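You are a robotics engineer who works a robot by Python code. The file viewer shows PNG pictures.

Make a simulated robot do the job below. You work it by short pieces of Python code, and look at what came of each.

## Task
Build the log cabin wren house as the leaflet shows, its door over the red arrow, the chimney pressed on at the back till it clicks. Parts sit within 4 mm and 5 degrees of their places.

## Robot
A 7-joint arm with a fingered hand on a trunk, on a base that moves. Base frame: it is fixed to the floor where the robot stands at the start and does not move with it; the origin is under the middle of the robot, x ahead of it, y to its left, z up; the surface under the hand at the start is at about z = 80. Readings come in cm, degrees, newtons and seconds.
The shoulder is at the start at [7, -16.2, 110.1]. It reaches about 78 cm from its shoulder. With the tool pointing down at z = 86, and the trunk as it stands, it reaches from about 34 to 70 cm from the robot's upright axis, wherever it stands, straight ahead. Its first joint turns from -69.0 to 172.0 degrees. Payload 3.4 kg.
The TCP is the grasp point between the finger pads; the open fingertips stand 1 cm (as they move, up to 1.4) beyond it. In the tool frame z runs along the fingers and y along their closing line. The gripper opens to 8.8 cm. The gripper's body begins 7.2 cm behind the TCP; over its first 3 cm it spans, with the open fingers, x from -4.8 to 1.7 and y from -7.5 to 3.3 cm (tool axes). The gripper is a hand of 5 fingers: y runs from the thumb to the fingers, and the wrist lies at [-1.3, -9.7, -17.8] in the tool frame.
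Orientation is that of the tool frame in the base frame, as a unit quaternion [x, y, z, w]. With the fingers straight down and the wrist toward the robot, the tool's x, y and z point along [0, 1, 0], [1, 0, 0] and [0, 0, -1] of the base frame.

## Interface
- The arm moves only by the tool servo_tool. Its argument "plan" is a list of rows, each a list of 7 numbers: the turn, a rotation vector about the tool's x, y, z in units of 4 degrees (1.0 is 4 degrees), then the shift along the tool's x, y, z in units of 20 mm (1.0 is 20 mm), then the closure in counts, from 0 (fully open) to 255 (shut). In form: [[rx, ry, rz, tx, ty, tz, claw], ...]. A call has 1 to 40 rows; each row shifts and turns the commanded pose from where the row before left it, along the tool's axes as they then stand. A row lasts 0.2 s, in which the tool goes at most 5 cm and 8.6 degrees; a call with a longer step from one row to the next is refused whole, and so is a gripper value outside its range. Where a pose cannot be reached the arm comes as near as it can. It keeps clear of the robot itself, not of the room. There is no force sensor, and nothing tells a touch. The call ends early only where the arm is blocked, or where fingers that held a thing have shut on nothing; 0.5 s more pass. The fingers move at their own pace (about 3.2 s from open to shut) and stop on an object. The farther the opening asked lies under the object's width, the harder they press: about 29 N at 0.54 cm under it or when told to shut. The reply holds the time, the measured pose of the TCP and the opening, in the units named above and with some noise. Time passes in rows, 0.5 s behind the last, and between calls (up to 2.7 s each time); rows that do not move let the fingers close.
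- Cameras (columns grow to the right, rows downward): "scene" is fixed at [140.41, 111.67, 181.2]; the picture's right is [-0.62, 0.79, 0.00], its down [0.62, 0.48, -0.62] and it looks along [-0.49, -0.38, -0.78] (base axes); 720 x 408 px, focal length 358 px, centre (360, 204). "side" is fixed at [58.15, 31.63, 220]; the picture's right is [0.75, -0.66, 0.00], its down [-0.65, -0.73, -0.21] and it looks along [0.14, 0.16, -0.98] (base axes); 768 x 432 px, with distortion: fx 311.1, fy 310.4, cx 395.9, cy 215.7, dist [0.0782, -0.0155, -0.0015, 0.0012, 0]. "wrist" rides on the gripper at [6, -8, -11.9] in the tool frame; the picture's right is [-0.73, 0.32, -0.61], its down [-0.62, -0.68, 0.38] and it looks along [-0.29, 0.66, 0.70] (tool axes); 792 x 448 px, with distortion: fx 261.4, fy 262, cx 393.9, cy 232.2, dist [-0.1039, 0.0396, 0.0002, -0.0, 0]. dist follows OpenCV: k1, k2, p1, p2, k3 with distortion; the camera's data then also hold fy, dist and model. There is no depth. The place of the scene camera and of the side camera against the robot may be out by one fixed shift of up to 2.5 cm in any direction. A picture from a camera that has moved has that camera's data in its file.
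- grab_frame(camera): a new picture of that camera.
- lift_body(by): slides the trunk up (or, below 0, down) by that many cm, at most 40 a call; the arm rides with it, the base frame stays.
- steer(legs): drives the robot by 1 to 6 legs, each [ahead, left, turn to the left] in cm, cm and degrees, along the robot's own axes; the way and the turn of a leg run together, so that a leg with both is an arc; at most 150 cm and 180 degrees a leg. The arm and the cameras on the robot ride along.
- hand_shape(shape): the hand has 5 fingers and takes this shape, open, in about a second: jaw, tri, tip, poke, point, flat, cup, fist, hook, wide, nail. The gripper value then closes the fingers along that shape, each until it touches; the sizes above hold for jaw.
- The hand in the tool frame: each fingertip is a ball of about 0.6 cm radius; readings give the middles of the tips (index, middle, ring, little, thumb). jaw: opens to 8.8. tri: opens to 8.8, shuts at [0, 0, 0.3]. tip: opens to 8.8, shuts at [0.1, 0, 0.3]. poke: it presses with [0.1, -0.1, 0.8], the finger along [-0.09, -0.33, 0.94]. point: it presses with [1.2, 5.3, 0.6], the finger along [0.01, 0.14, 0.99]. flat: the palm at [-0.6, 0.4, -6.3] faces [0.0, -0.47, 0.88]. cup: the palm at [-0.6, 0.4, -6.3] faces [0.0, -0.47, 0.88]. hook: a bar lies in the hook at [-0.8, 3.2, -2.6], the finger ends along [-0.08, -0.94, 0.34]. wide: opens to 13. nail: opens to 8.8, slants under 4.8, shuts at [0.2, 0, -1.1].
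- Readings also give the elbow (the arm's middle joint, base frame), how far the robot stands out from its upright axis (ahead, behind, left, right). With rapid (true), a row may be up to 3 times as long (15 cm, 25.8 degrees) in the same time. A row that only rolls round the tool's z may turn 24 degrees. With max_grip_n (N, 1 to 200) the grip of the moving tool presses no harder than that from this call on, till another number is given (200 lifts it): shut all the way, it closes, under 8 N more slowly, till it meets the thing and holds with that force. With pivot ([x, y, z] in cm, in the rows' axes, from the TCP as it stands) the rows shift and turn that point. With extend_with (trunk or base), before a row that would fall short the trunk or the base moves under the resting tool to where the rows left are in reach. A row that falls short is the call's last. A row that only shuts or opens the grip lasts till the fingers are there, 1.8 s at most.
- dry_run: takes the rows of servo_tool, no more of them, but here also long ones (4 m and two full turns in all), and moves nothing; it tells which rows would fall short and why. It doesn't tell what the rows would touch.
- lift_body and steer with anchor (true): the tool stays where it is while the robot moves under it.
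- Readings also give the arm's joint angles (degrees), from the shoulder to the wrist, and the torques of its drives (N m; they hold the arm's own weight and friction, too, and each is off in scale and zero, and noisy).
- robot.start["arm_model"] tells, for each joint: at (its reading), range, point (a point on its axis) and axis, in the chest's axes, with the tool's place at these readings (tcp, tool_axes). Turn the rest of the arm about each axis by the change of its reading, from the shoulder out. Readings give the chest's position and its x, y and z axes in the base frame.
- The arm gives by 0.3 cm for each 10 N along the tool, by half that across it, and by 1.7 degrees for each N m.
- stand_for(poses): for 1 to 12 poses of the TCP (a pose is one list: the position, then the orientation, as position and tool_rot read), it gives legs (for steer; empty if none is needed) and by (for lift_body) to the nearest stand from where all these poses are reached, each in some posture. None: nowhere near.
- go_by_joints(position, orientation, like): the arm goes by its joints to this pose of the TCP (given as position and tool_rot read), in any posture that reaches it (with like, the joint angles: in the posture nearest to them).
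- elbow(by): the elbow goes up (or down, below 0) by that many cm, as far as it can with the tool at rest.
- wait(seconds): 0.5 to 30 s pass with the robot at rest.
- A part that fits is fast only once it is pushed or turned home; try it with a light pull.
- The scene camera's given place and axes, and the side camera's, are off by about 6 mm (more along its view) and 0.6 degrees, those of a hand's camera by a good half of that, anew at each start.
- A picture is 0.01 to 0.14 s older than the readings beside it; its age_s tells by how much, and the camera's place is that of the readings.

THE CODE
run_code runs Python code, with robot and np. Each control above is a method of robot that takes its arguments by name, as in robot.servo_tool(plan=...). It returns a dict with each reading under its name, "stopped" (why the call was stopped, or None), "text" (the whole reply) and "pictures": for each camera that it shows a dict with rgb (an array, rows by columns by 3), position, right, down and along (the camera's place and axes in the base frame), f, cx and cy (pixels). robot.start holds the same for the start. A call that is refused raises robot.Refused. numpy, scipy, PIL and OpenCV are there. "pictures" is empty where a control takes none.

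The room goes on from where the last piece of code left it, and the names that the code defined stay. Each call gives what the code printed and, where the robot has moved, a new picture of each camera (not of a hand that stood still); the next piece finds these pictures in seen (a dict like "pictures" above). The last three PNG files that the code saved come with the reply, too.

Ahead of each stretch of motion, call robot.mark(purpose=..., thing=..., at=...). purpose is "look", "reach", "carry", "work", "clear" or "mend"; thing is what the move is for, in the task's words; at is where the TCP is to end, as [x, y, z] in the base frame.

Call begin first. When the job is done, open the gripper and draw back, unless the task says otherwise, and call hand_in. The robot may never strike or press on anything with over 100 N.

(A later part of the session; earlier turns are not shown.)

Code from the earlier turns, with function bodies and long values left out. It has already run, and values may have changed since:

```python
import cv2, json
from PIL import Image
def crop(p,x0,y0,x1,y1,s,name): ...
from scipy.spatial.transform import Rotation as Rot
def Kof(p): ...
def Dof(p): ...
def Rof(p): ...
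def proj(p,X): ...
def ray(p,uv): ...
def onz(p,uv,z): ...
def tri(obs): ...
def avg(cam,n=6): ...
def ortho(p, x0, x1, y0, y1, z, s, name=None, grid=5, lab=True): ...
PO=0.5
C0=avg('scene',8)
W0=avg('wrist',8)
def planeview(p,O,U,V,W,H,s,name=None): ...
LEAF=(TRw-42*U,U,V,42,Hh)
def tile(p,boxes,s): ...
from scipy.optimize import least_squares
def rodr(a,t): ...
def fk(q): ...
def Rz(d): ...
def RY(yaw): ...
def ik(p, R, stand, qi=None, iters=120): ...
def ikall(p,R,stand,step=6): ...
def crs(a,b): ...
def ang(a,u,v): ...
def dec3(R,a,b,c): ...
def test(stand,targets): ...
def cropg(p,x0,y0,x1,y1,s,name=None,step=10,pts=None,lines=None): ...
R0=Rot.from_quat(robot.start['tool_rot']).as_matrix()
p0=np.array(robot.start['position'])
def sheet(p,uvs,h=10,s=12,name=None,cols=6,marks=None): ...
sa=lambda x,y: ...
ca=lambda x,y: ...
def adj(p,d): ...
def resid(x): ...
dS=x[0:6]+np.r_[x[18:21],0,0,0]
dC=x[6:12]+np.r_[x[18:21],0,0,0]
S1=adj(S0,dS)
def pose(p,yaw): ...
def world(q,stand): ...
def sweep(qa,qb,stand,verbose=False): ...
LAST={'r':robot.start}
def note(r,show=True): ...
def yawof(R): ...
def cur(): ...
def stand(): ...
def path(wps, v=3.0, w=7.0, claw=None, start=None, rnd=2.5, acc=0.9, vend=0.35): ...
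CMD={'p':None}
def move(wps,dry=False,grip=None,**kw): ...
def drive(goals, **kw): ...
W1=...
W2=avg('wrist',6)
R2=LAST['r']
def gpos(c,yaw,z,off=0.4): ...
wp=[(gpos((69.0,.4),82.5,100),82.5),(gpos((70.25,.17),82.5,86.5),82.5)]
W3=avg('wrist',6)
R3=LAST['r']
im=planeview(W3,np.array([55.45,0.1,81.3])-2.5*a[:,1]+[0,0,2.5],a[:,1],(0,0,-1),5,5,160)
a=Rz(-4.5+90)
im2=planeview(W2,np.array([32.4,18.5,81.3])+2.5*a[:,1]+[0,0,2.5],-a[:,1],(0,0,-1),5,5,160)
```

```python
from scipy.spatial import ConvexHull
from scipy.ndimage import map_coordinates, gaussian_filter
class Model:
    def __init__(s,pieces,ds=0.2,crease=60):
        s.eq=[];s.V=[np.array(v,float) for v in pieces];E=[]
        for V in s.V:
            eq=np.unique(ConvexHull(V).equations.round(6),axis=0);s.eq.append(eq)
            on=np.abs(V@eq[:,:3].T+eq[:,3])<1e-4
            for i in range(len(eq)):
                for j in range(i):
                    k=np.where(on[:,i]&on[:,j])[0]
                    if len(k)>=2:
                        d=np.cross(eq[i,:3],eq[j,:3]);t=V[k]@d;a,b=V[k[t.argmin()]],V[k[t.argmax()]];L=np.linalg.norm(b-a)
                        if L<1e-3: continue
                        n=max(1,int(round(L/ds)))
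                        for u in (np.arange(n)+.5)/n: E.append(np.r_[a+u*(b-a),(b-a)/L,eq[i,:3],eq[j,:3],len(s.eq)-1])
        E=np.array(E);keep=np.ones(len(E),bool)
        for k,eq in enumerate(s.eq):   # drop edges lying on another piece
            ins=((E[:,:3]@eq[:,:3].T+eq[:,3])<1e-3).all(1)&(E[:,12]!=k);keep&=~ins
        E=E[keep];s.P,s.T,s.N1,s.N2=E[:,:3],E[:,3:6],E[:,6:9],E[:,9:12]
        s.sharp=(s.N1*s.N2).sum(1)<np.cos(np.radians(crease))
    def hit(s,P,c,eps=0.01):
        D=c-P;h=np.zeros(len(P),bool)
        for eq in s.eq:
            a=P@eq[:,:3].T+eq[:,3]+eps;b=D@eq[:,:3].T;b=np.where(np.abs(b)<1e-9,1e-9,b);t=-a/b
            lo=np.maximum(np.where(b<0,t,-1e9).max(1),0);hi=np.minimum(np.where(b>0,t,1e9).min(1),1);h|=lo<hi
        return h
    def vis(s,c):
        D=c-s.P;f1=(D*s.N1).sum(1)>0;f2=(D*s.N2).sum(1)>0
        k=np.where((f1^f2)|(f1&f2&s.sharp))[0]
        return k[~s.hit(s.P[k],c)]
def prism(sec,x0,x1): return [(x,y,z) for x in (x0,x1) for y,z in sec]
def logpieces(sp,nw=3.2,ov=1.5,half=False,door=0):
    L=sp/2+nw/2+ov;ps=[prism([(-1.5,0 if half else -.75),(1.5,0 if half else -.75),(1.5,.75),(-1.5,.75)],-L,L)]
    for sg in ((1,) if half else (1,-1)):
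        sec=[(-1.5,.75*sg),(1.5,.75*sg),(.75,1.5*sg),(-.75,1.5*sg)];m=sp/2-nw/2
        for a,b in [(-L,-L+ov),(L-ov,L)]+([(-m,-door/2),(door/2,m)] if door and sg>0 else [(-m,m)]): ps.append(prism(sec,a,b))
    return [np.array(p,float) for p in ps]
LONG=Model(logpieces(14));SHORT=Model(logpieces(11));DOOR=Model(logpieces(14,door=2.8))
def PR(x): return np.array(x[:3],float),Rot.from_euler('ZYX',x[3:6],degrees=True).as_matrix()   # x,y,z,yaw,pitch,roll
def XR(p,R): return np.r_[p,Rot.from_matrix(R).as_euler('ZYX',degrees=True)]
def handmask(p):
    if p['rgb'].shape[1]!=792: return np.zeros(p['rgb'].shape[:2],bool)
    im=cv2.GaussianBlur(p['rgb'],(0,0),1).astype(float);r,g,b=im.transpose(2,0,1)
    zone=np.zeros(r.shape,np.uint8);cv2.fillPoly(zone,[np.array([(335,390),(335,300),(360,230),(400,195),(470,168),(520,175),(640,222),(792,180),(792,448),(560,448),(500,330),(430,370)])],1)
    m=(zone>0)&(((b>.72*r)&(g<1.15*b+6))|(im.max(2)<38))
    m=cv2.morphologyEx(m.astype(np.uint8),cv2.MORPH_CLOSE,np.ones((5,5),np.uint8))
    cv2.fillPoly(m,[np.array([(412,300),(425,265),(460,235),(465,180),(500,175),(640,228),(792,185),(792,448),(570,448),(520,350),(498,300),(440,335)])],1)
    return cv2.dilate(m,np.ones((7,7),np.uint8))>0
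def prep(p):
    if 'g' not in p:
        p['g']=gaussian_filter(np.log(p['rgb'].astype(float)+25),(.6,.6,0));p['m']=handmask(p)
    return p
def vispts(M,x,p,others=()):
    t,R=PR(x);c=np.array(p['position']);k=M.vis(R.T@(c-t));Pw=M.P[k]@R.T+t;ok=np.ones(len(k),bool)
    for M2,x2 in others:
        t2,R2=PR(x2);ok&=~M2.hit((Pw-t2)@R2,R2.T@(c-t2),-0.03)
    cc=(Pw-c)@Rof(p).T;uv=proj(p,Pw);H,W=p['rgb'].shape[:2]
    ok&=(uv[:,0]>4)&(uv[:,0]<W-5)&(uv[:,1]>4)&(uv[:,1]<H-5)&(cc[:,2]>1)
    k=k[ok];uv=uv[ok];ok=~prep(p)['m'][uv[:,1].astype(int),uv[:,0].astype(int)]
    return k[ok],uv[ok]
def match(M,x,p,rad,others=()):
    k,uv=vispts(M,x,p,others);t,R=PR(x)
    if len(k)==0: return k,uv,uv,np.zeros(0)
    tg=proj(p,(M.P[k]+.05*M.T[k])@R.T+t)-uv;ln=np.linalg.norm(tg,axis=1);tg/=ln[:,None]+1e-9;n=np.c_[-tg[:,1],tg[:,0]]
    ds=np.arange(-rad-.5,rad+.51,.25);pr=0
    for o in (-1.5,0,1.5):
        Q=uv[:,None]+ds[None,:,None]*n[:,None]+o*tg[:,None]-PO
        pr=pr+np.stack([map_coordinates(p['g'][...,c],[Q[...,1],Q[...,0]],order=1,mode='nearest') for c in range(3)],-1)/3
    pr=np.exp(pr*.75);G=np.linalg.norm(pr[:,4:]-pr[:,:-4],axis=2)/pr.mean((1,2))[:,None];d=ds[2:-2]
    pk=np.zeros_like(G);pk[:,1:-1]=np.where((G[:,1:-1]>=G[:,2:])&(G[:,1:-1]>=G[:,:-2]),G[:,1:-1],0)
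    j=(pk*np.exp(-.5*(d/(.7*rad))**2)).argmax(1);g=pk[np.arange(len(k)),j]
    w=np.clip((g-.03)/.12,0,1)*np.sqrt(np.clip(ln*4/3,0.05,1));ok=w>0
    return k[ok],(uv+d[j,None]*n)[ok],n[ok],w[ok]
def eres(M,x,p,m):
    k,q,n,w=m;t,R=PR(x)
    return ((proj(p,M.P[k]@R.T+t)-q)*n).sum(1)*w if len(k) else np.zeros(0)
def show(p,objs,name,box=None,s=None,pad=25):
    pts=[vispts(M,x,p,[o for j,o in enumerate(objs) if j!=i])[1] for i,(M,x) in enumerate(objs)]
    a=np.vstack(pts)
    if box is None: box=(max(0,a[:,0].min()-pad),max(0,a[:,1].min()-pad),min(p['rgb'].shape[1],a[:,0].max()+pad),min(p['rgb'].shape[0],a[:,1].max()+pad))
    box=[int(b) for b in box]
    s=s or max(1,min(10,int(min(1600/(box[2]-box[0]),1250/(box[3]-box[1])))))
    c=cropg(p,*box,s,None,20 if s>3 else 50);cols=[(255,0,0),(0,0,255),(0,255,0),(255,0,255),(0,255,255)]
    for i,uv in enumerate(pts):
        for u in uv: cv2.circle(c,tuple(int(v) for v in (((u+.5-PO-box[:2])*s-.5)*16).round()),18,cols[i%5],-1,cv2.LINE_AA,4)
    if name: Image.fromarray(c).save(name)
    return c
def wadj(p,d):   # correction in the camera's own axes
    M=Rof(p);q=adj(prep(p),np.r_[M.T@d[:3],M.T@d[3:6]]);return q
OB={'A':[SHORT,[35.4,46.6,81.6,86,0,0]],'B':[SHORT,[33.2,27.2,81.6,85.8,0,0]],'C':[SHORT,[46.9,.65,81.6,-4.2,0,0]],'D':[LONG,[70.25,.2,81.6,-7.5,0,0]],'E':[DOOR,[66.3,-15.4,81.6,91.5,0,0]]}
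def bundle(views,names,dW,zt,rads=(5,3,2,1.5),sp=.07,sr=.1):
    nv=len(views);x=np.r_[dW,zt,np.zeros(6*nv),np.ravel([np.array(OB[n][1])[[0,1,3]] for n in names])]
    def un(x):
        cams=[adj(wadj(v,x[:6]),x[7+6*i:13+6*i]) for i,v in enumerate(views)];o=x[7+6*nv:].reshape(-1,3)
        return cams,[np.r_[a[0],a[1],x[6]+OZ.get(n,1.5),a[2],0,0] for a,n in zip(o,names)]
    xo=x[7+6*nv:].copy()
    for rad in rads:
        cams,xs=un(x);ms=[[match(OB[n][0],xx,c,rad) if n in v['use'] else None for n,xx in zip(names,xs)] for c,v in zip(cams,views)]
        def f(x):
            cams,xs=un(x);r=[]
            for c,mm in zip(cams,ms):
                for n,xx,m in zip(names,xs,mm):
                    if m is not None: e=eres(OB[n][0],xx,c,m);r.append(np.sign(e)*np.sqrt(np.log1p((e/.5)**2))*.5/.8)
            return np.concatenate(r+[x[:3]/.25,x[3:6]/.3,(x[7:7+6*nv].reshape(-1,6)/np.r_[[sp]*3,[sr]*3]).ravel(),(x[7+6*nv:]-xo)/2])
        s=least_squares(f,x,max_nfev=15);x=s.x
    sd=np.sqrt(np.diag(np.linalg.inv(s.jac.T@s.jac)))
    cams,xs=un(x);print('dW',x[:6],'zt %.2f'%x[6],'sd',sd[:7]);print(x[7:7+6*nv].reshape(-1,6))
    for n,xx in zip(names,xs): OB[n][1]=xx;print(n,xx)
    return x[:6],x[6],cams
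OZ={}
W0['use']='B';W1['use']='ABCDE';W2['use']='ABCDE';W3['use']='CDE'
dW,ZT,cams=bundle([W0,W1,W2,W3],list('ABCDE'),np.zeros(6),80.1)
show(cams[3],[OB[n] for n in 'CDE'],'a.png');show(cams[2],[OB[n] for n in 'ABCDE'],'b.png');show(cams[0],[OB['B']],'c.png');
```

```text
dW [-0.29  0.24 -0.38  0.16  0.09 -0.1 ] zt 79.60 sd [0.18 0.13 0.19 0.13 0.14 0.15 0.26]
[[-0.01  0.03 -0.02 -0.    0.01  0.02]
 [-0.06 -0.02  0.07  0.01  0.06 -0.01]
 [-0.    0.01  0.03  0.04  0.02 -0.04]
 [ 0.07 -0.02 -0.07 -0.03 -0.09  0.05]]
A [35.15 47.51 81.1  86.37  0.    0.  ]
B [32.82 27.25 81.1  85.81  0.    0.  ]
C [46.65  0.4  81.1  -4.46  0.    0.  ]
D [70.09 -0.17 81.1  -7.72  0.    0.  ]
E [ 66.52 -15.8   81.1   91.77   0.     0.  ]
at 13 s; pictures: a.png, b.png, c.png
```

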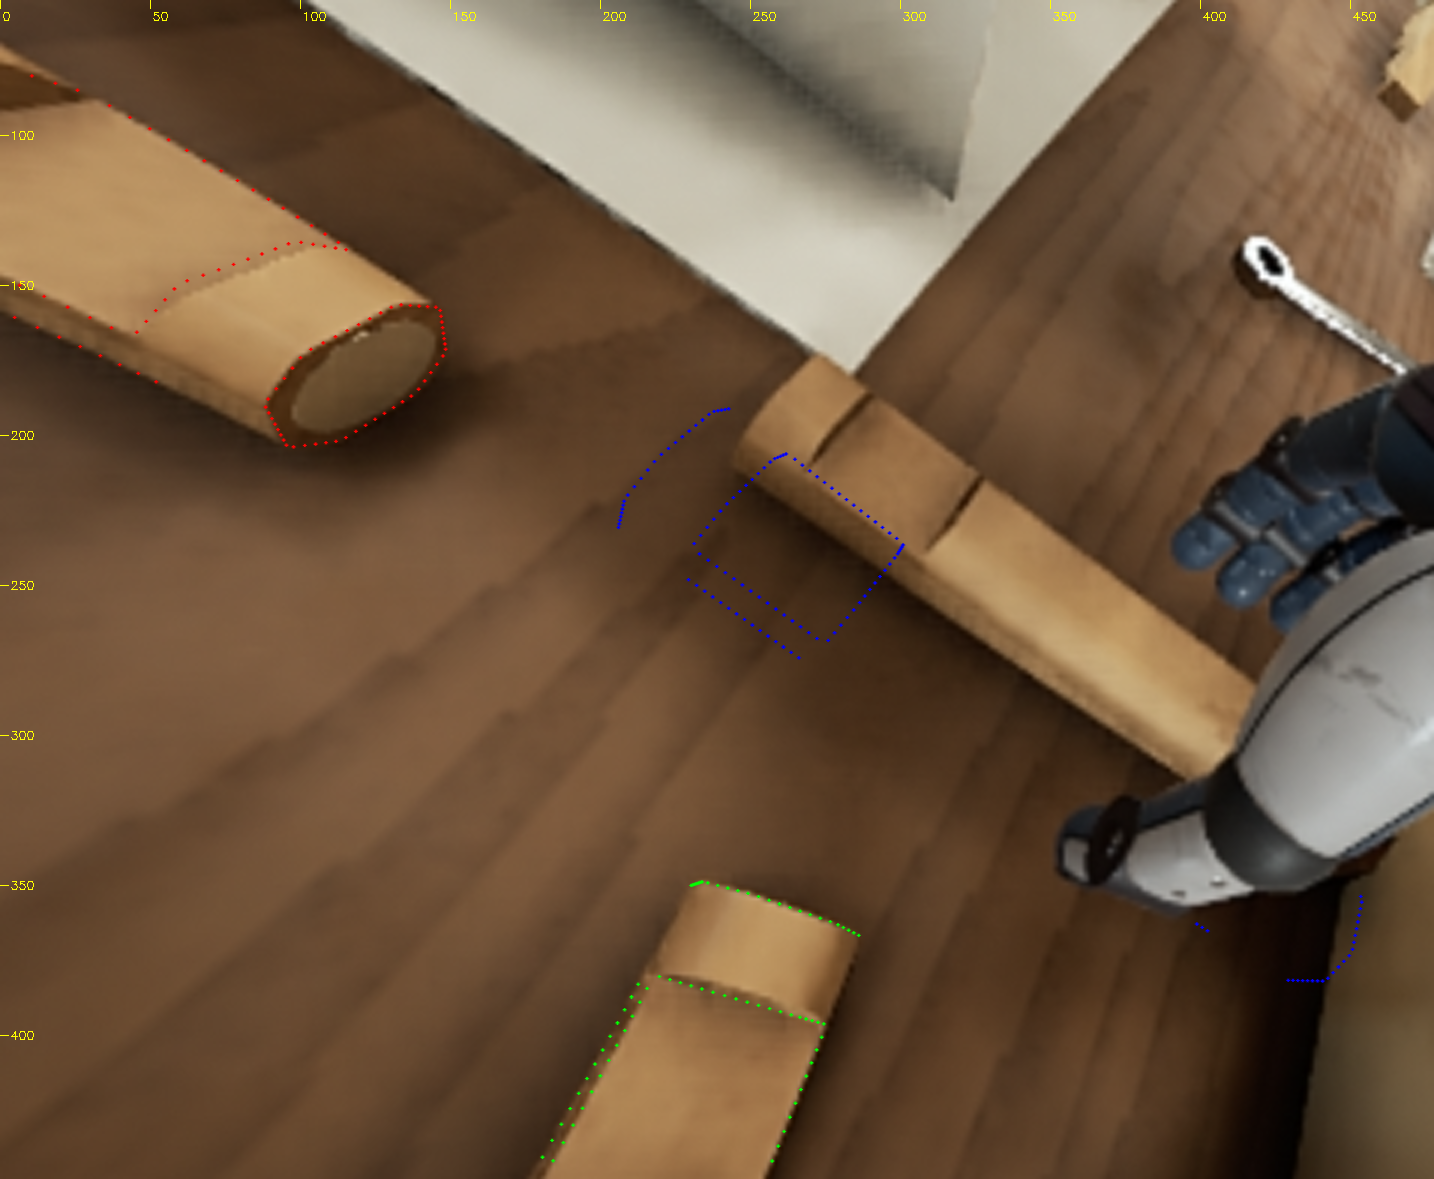

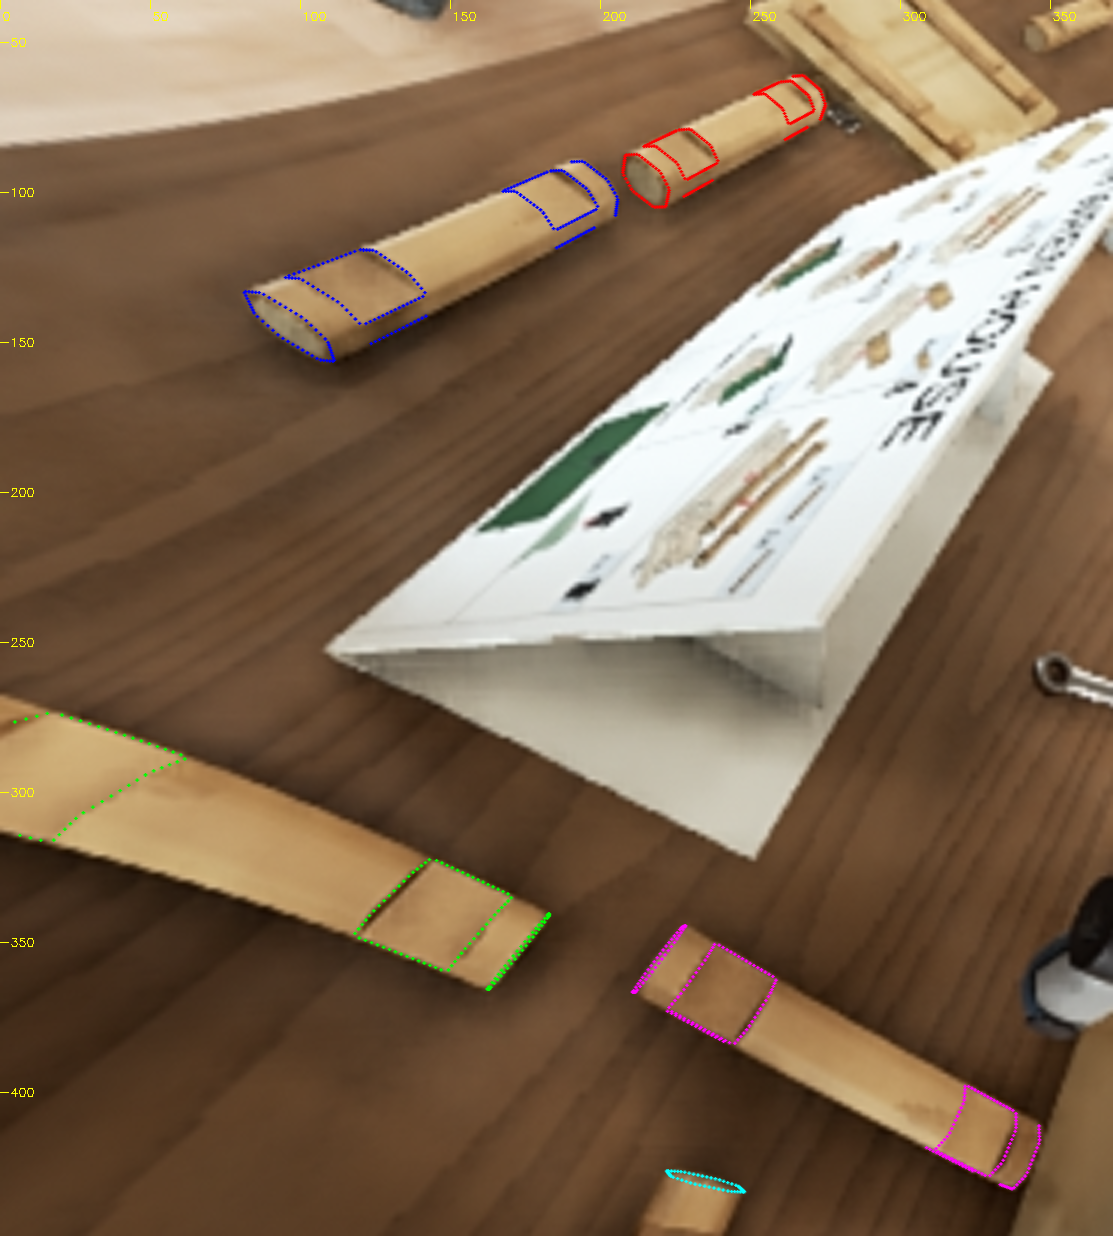

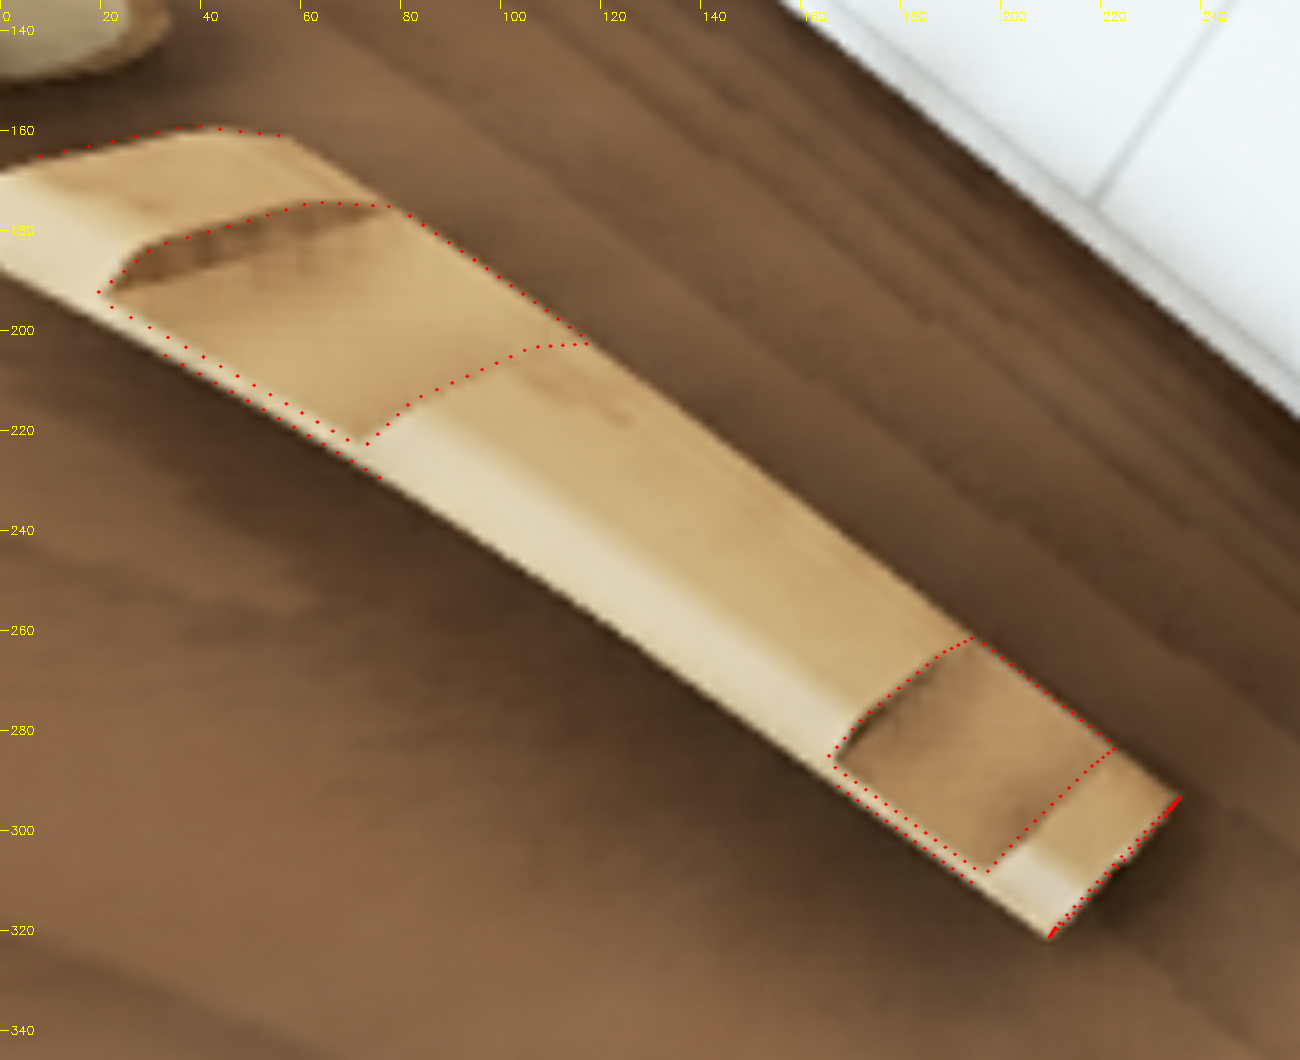

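```python
Sn=adj(avg('side',6),dS);Cn=adj(avg('scene',6),dC)
Image.fromarray(np.hstack([ortho(W,50,86,-16,12,82.3,22,None,2) for W in (S1,Sn,W3)])).save('a.png')
Image.fromarray(np.hstack([cropg(W,210,50,320,150,8) for W in (C0,Cn)])).save('b.png')
print(R3['text'])
```

```text
time: 12.5
position: [70.01, 0.29, 86.37]
tool_rot: [0.067, 0.998, 0.0, -0.001]
gripper_width: 5.71
shape: jaw
fingertips: [[0.57, 3.41, 0.42], [-0.88, 3.38, 0.25], [-2.3, 3.56, 0.11], [-3.55, 3.6, -1.11], [0.01, -3.62, 0.18]]
joint angles: [82.1, 27.8, -116.1, 69.2, 134.3, -37.1, -68.2]
joint torques: [16.76, 0.37, 6.78, -0.03, 0.15, 0.25, -0.07]
elbow: [51.15, -22.46, 117.46]
joints allow a turn about the tool's z of: [30.0, -40.0]
trunk travel left (down, up): [-70.7, 23.3]
robot x, y, heading: [16.07, 5.65, 0.0]
stands out: [59.5, 26.1, 26.1, 36.0]
chest position: [16.03, 5.71, 122.4]
chest axes: [[1.0, 0.0, -0.0012], [0.0, 1.0, 0.0014], [0.0012, -0.0014, 1.0]]
at 13 s; pictures: a.png, b.png
```

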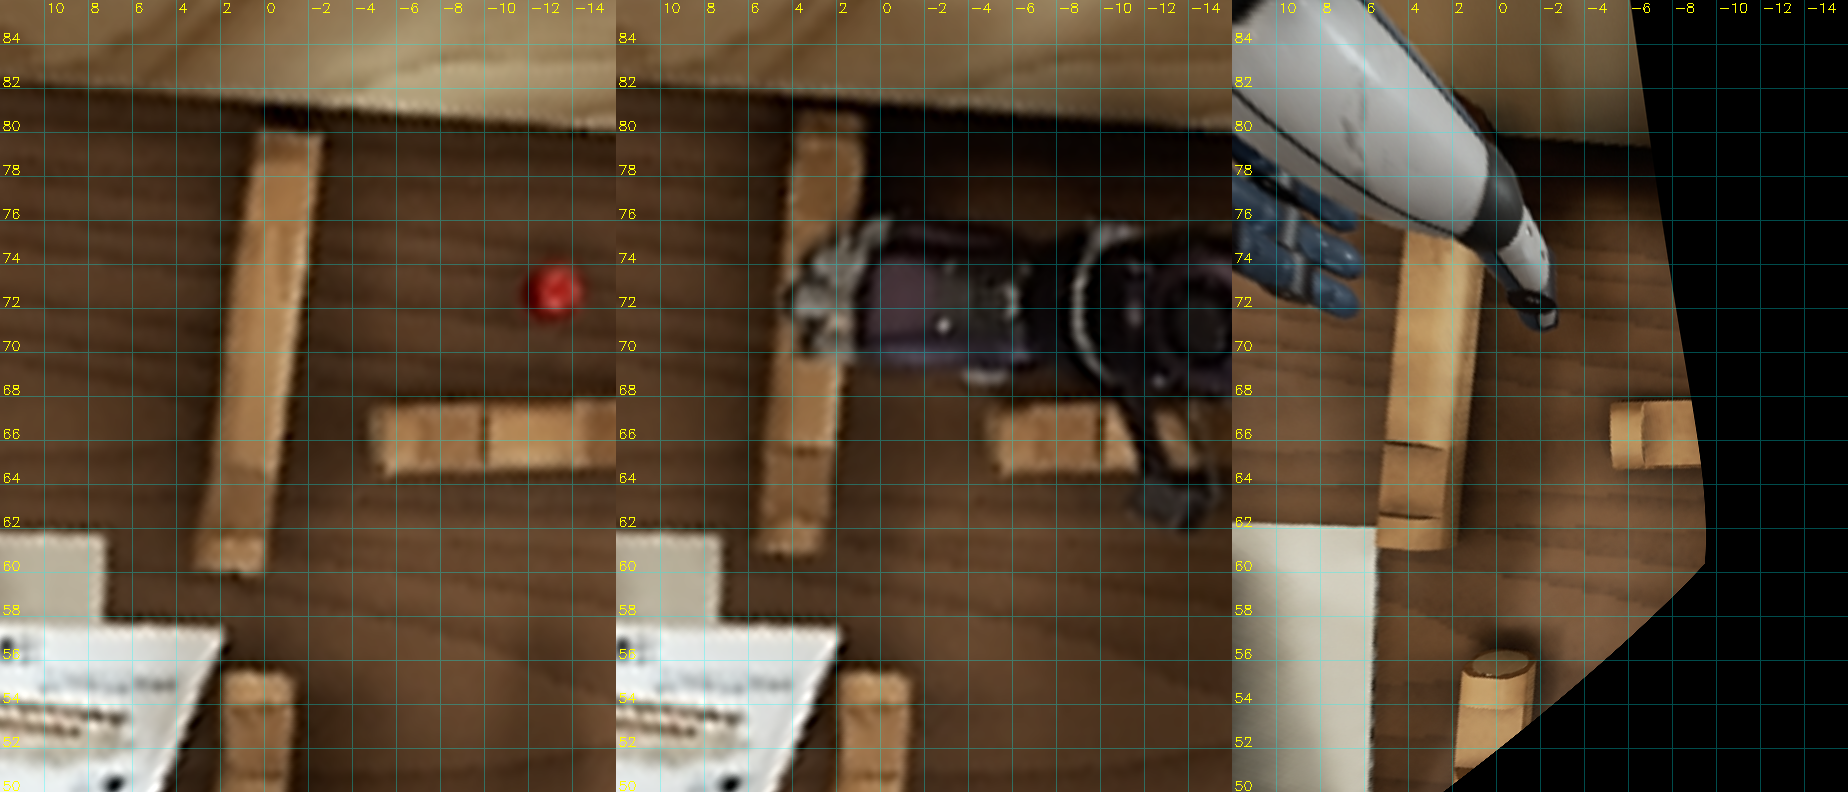

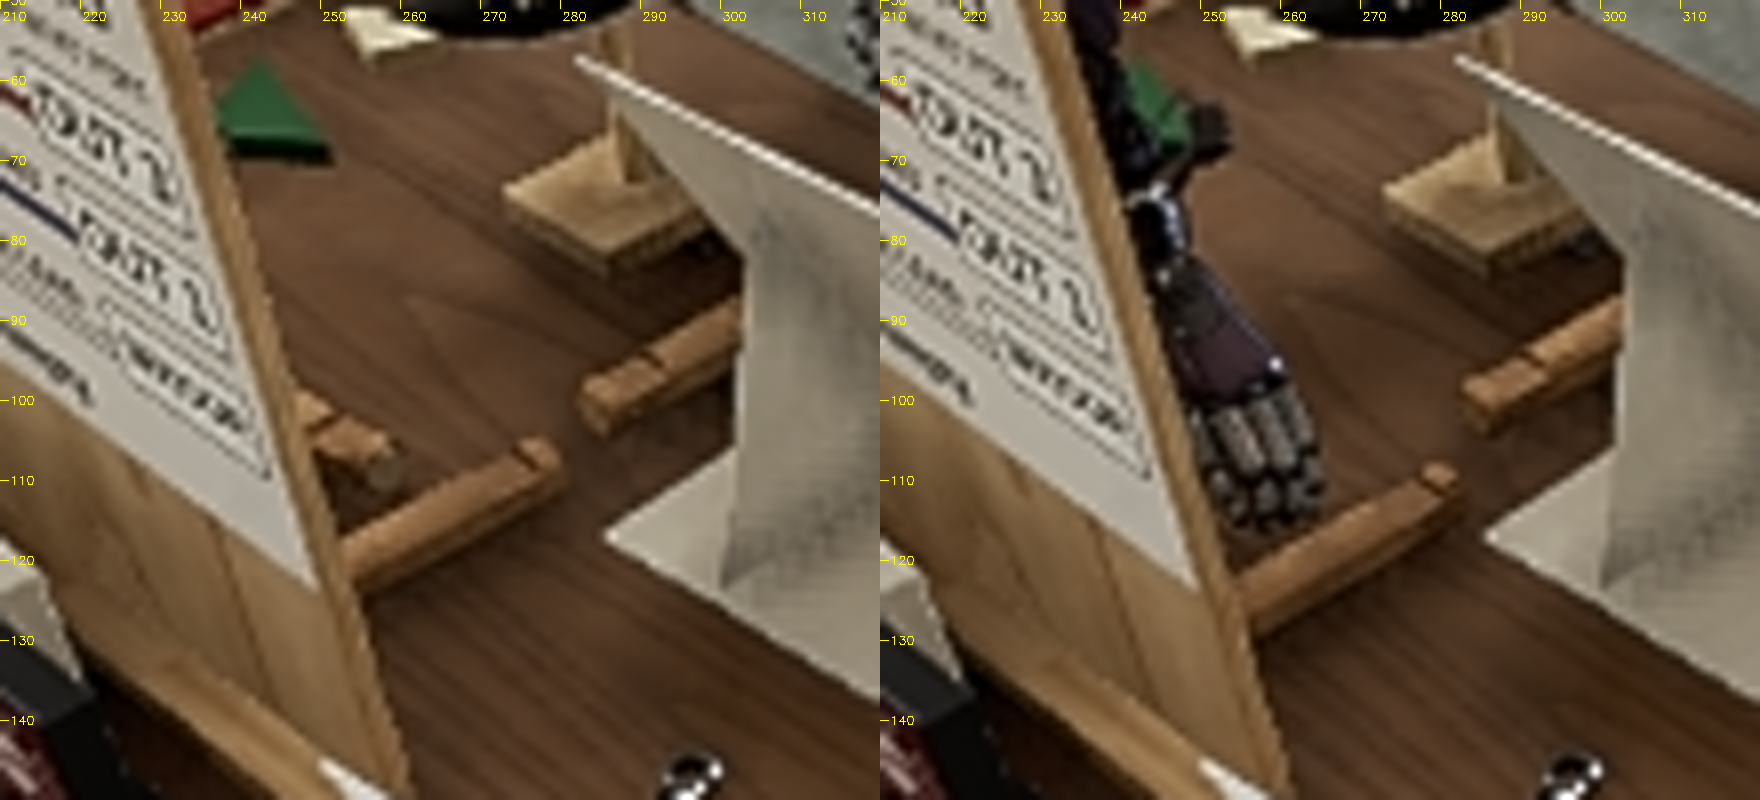

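```python
def logpieces(sp,nw=3.2,ov=1.5,half=False,door=0):
    L=sp/2+nw/2+ov;m=sp/2-nw/2;b=0 if half else -.75
    core=[(-1.5,b),(1.5,b),(1.5,.75),(-1.5,.75)];top=[(.75,1.5),(-.75,1.5)];bot=[] if half else [(.75,-1.5),(-.75,-1.5)]
    ps=[prism(core+top+bot,-L,-L+ov),prism(core+top+bot,L-ov,L),prism(core,-L+ov,-m),prism(core,m,L-ov)]
    if door: ps+=[prism(core+top+bot,-m,-door/2),prism(core+top+bot,door/2,m),prism([(-1.5,-.75),(1.5,-.75),(1.5,.2),(-1.5,.2)]+bot,-door/2,door/2)]
    else: ps.append(prism(core+top+bot,-m,m))
    return [np.array(p,float) for p in ps]
LONG=Model(logpieces(14));SHORT=Model(logpieces(11));DOOR=Model(logpieces(14,door=2.8))
for n in 'ABC': OB[n][0]=SHORT
OB['D'][0]=LONG;OB['E'][0]=DOOR;OB['d']=[LONG,[71.0,2.9,81.4,-5.8,0,0]]
W3['use']='CdE'
dW,ZT,cams=bundle([W0,W1,W2,W3],list('ABCDEd'),dW,ZT,rads=(6,4,3,2,1.5))
show(cams[3],[OB[n] for n in 'CdE'],'a.png');show(cams[2],[OB[n] for n in 'ABCDE'],'b.png');
for v,r in ((W3,R3),):
    Rr=Rot.from_quat(r['tool_rot']).as_matrix();T=np.array(r['fingertips'])@Rr.T+r['position']
    Image.fromarray(np.hstack([cropg(v,340,210,450,370,7,pts=proj(c,T)) for c in (v,wadj(v,dW))])).save('c.png')
```

```text
dW [-0.24  0.29 -0.37  0.15 -0.01 -0.09] zt 79.53 sd [0.18 0.13 0.19 0.13 0.13 0.15 0.25]
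[[-0.02  0.03  0.02  0.02  0.    0.02]
 [-0.06 -0.01  0.08  0.03  0.04 -0.03]
 [ 0.    0.02  0.02  0.05  0.01 -0.04]
 [ 0.07 -0.04 -0.12 -0.07 -0.07  0.06]]
A [35.11 47.5  81.03 86.29  0.    0.  ]
B [32.78 27.24 81.03 85.79  0.    0.  ]
C [46.67  0.34 81.03 -4.5   0.    0.  ]
D [70.11 -0.19 81.03 -7.67  0.    0.  ]
E [ 66.56 -15.86  81.03  91.8    0.     0.  ]
d [71.08  2.82 81.03 -5.4   0.    0.  ]
at 13 s; pictures: a.png, b.png, c.png
```

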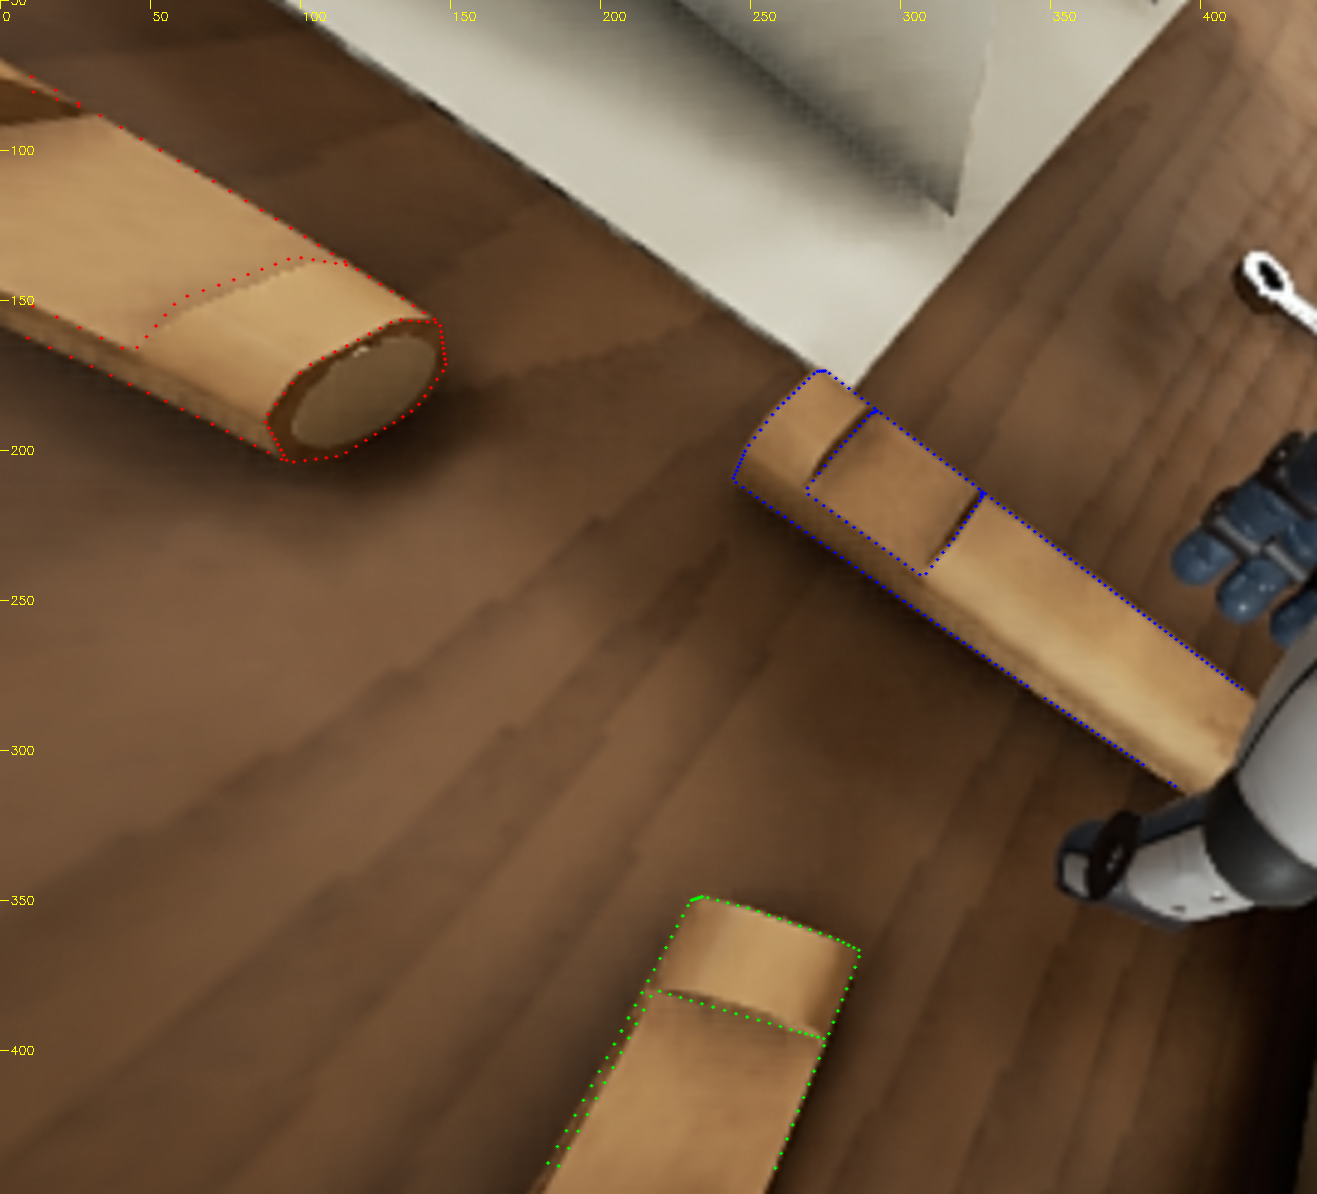

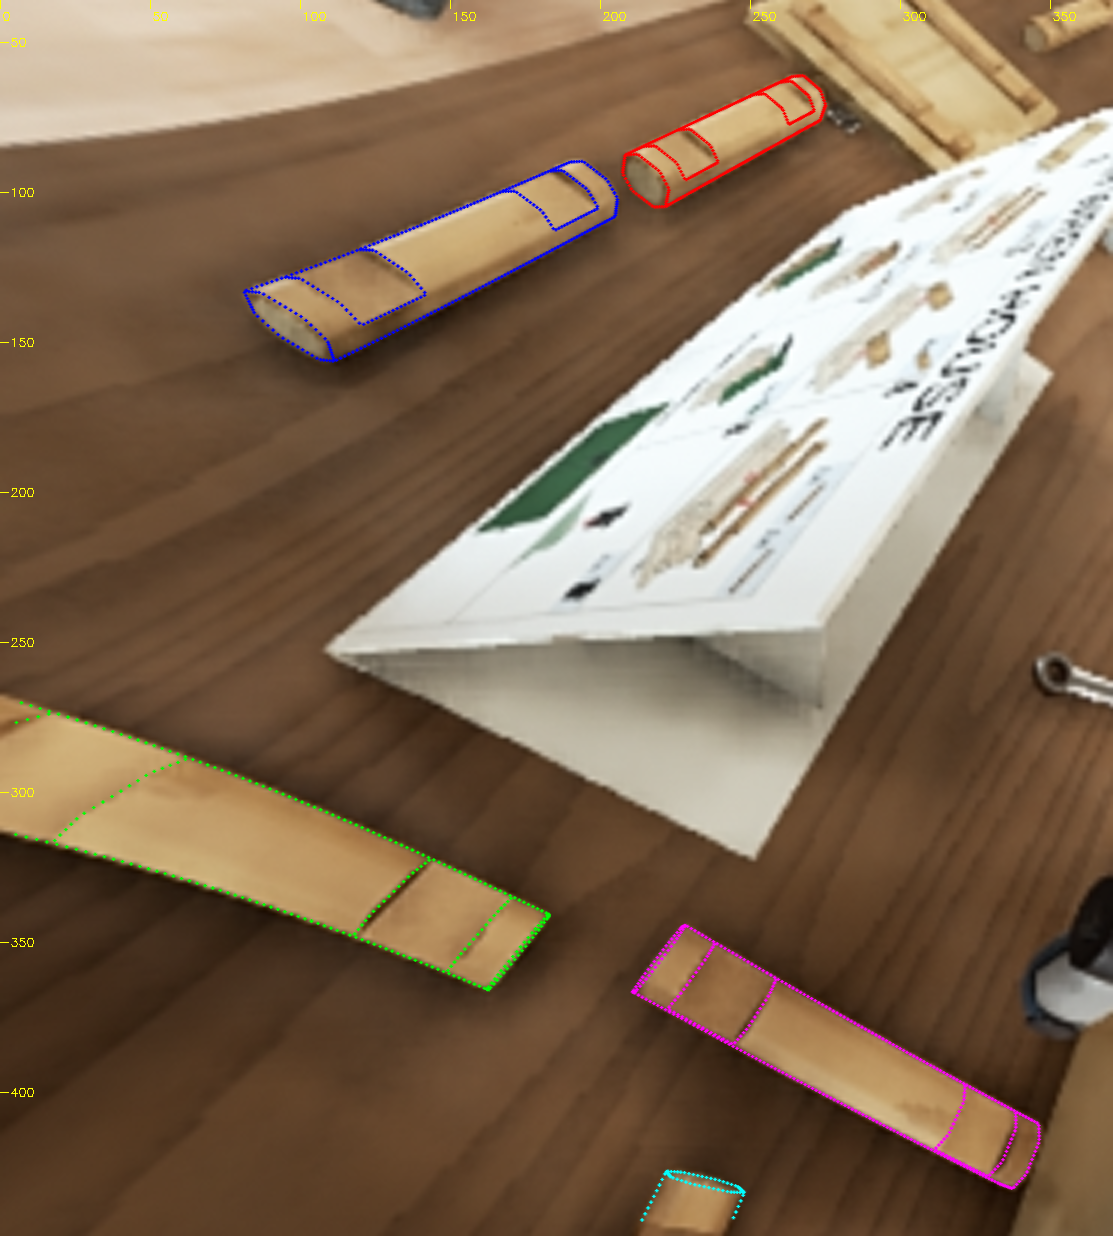

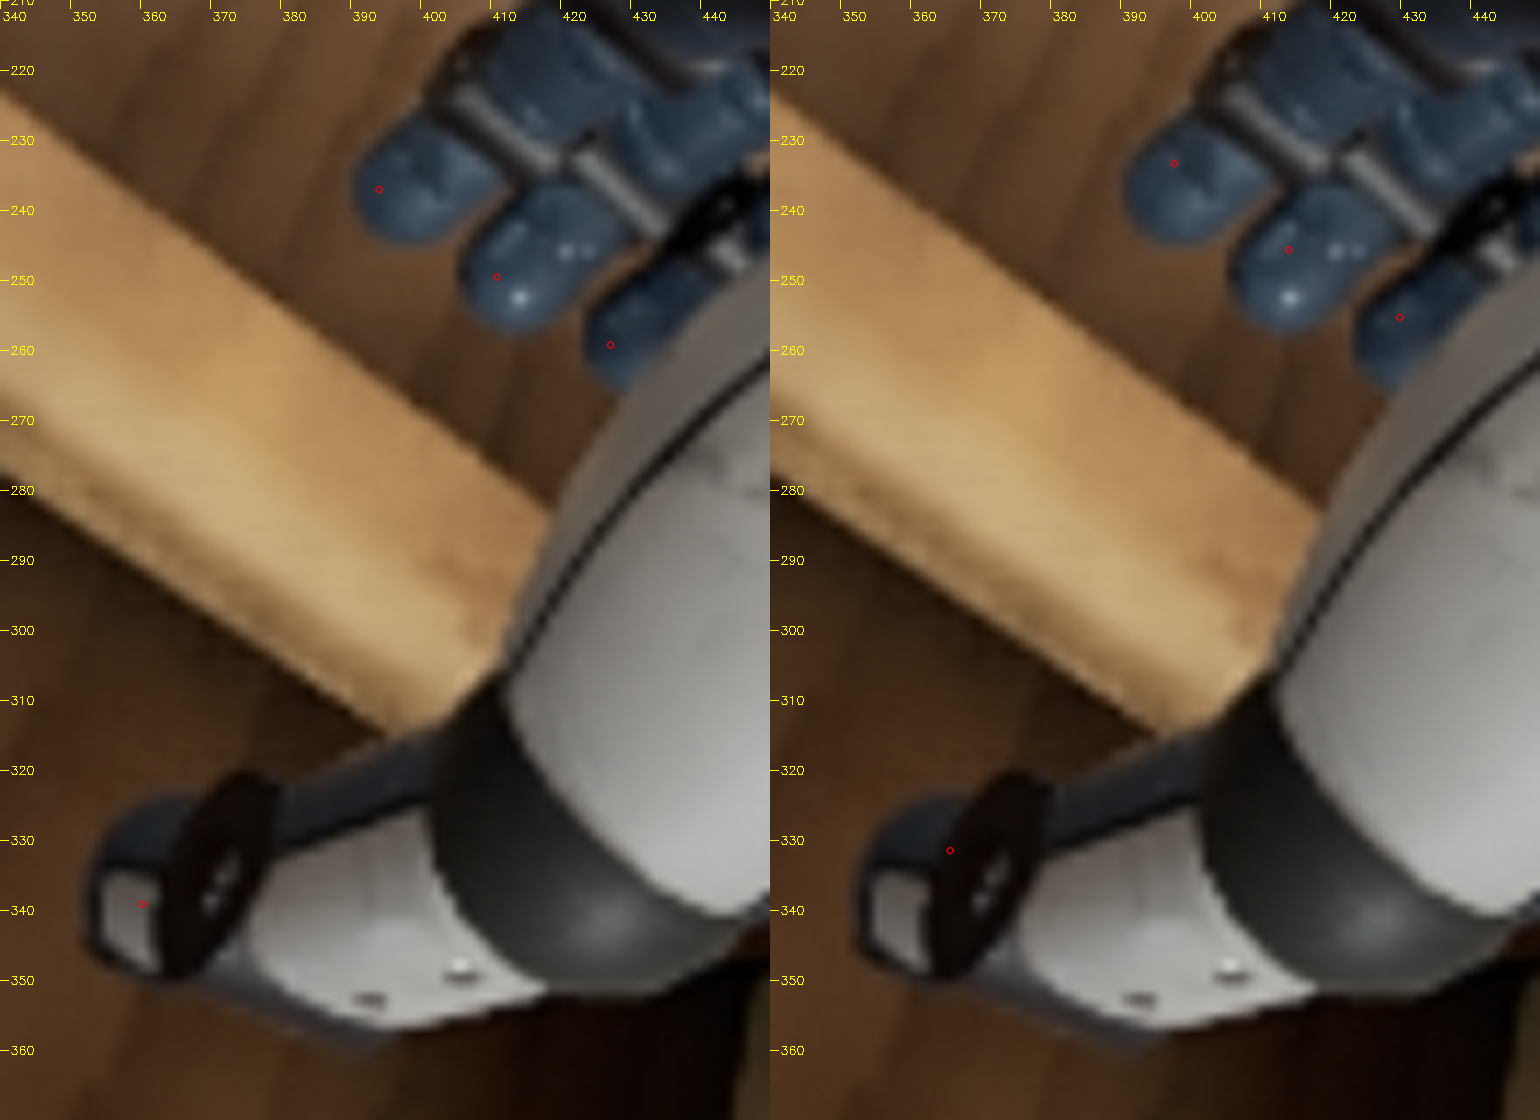

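```python
CT=np.array([6,-8,-11.9])
Ms=[Rof(v)@Rot.from_quat(r['tool_rot']).as_matrix() for v,r in ((W0,robot.start),(W2,R2),(W3,R3))]
U_,_,V_=np.linalg.svd(np.mean(Ms,0));CR=U_@V_
def toolof(v):
    U_,_,V_=np.linalg.svd(Rof(v).T@CR);R=U_@V_;return np.array(v['position'])-R@CT,R
def toolcam(v,d=None):
    q=dict(prep(v));q['position']=CT;q['right'],q['down'],q['along']=CR;return wadj(q,dW if d is None else d)
TIPO=[(np.array(robot.start['fingertips'])[[0,1,2,4]],np.array([(405.5,221.5),(419.5,234.5),(435.5,244),(353,367.5)])),(np.array(R3['fingertips'])[[0,1,2,4]],np.array([(398.3,237.2),(413.8,249.8),(430.8,259),(364,335.5)]))]
def warp(M,h):
    if not hasattr(M,'P0'): M.P0=M.P.copy()
    if not hasattr(M,'sp'): return
    sp=M.sp;P=M.P0;s2=sp+(h[0] if sp>12 else h[1]);nw=3.2+h[2]
    M.P=np.c_[np.sign(P[:,0])*np.interp(abs(P[:,0]),[0,sp/2-1.6,sp/2+1.6,sp/2+3.1],[0,s2/2-nw/2,s2/2+nw/2,s2/2+3.1+h[3]]),
      np.sign(P[:,1])*np.interp(abs(P[:,1]),[0,.75,1.5],[0,.75+h[4],1.5+h[5]]),np.sign(P[:,2])*np.interp(abs(P[:,2]),[0,.75,1.5],[0,.75+h[6],1.5+h[7]])]
LONG.sp=DOOR.sp=14;SHORT.sp=11;HS=np.zeros(8)
def bundle(views,names,dW,zt,rads=(5,3,2,1.5),sp=.06,sr=.08):
    global HS
    nv=len(views);x=np.r_[dW,zt,np.zeros(6*nv),np.ravel([np.array(OB[n][1])[[0,1,3]] for n in names]),HS]
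    def un(x):
        for M in (LONG,SHORT,DOOR): warp(M,x[-8:])
        cams=[adj(wadj(v,x[:6]),x[7+6*i:13+6*i]) for i,v in enumerate(views)];o=x[7+6*nv:-8].reshape(-1,3)
        return cams,[np.r_[a[0],a[1],x[6]+OZ.get(n,1.5+x[-1]),a[2],0,0] for a,n in zip(o,names)]
    xo=x[7+6*nv:-8].copy()
    for rad in rads:
        cams,xs=un(x);ms=[[match(OB[n][0],xx,c,rad) if n in v['use'] else None for n,xx in zip(names,xs)] for c,v in zip(cams,views)]
        def f(x):
            cams,xs=un(x);r=[]
            for c,mm in zip(cams,ms):
                for n,xx,m in zip(names,xs,mm):
                    if m is not None: e=eres(OB[n][0],xx,c,m);r.append(np.sign(e)*np.sqrt(np.log1p((e/.5)**2))*.5/.8)
            tc=toolcam(views[0],x[:6])
            for T,uv in TIPO: r.append((proj(tc,T)-uv).ravel()/1.5)
            return np.concatenate(r+[x[:3]/.25,x[3:6]/.3,(x[7:7+6*nv].reshape(-1,6)/np.r_[[sp]*3,[sr]*3]).ravel(),(x[7+6*nv:-8]-xo)/2,x[-8:]/.2])
        s=least_squares(f,x,max_nfev=15);x=s.x
    sd=np.sqrt(np.diag(np.linalg.inv(s.jac.T@s.jac)));HS=x[-8:]
    cams,xs=un(x);print('dW',x[:6],'zt %.2f'%x[6],'sd',sd[:7],'shape',HS,sd[-8:]);print(x[7:7+6*nv].reshape(-1,6))
    for n,xx in zip(names,xs): OB[n][1]=xx;print(n,xx)
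    return x[:6],x[6],cams
dW,ZT,cams=bundle([W0,W1,W2,W3],list('ABCDEd'),dW,ZT,rads=(4,3,2,2,1.5))
for T,uv in TIPO: print((proj(toolcam(W0),T)-uv).ravel())
show(cams[3],[OB[n] for n in 'CdE'],'a.png');
print(toolof(W3)[0],yawof(toolof(W3)[1]),toolof(W2)[0],yawof(toolof(W2)[1]),toolof(W1)[0],yawof(toolof(W1)[1]),toolof(W0)[0])
```

```text
dW [-0.08  0.04 -0.02  0.12 -0.03  0.04] zt 79.79 sd [0.05 0.06 0.1  0.13 0.13 0.15 0.17] shape [-0.17 -0.07  0.03 -0.    0.01 -0.01  0.   -0.18] [0.09 0.04 0.04 0.2  0.08 0.01 0.01 0.09]
[[ 0.   -0.02 -0.   -0.01  0.   -0.01]
 [-0.01 -0.    0.03  0.03 -0.    0.01]
 [ 0.02  0.01 -0.01  0.   -0.01  0.01]
 [-0.    0.   -0.02 -0.01  0.02 -0.03]]
A [35.32 47.86 81.11 86.19  0.    0.  ]
B [32.92 27.08 81.11 85.71  0.    0.  ]
C [46.81  0.5  81.11 -4.86  0.    0.  ]
D [69.99  0.22 81.11 -7.73  0.    0.  ]
E [ 65.82 -15.21  81.11  92.36   0.     0.  ]
d [70.86  3.3  81.11 -5.65  0.    0.  ]
[ 0.91 -0.33 -0.15 -2.18 -0.33 -0.24  0.6  -0.59]
[-1.38 -0.09 -0.24 -0.25 -1.08  0.17  0.33  2.81]
[70.12  0.36 86.37] 82.30676889281374 [ 64.07   6.   112.  ] 82.84066089003565 [ 48.06   0.09 111.97] 82.81183567554643 [35.2  12.04 98.19]
at 13 s; pictures: a.png
```

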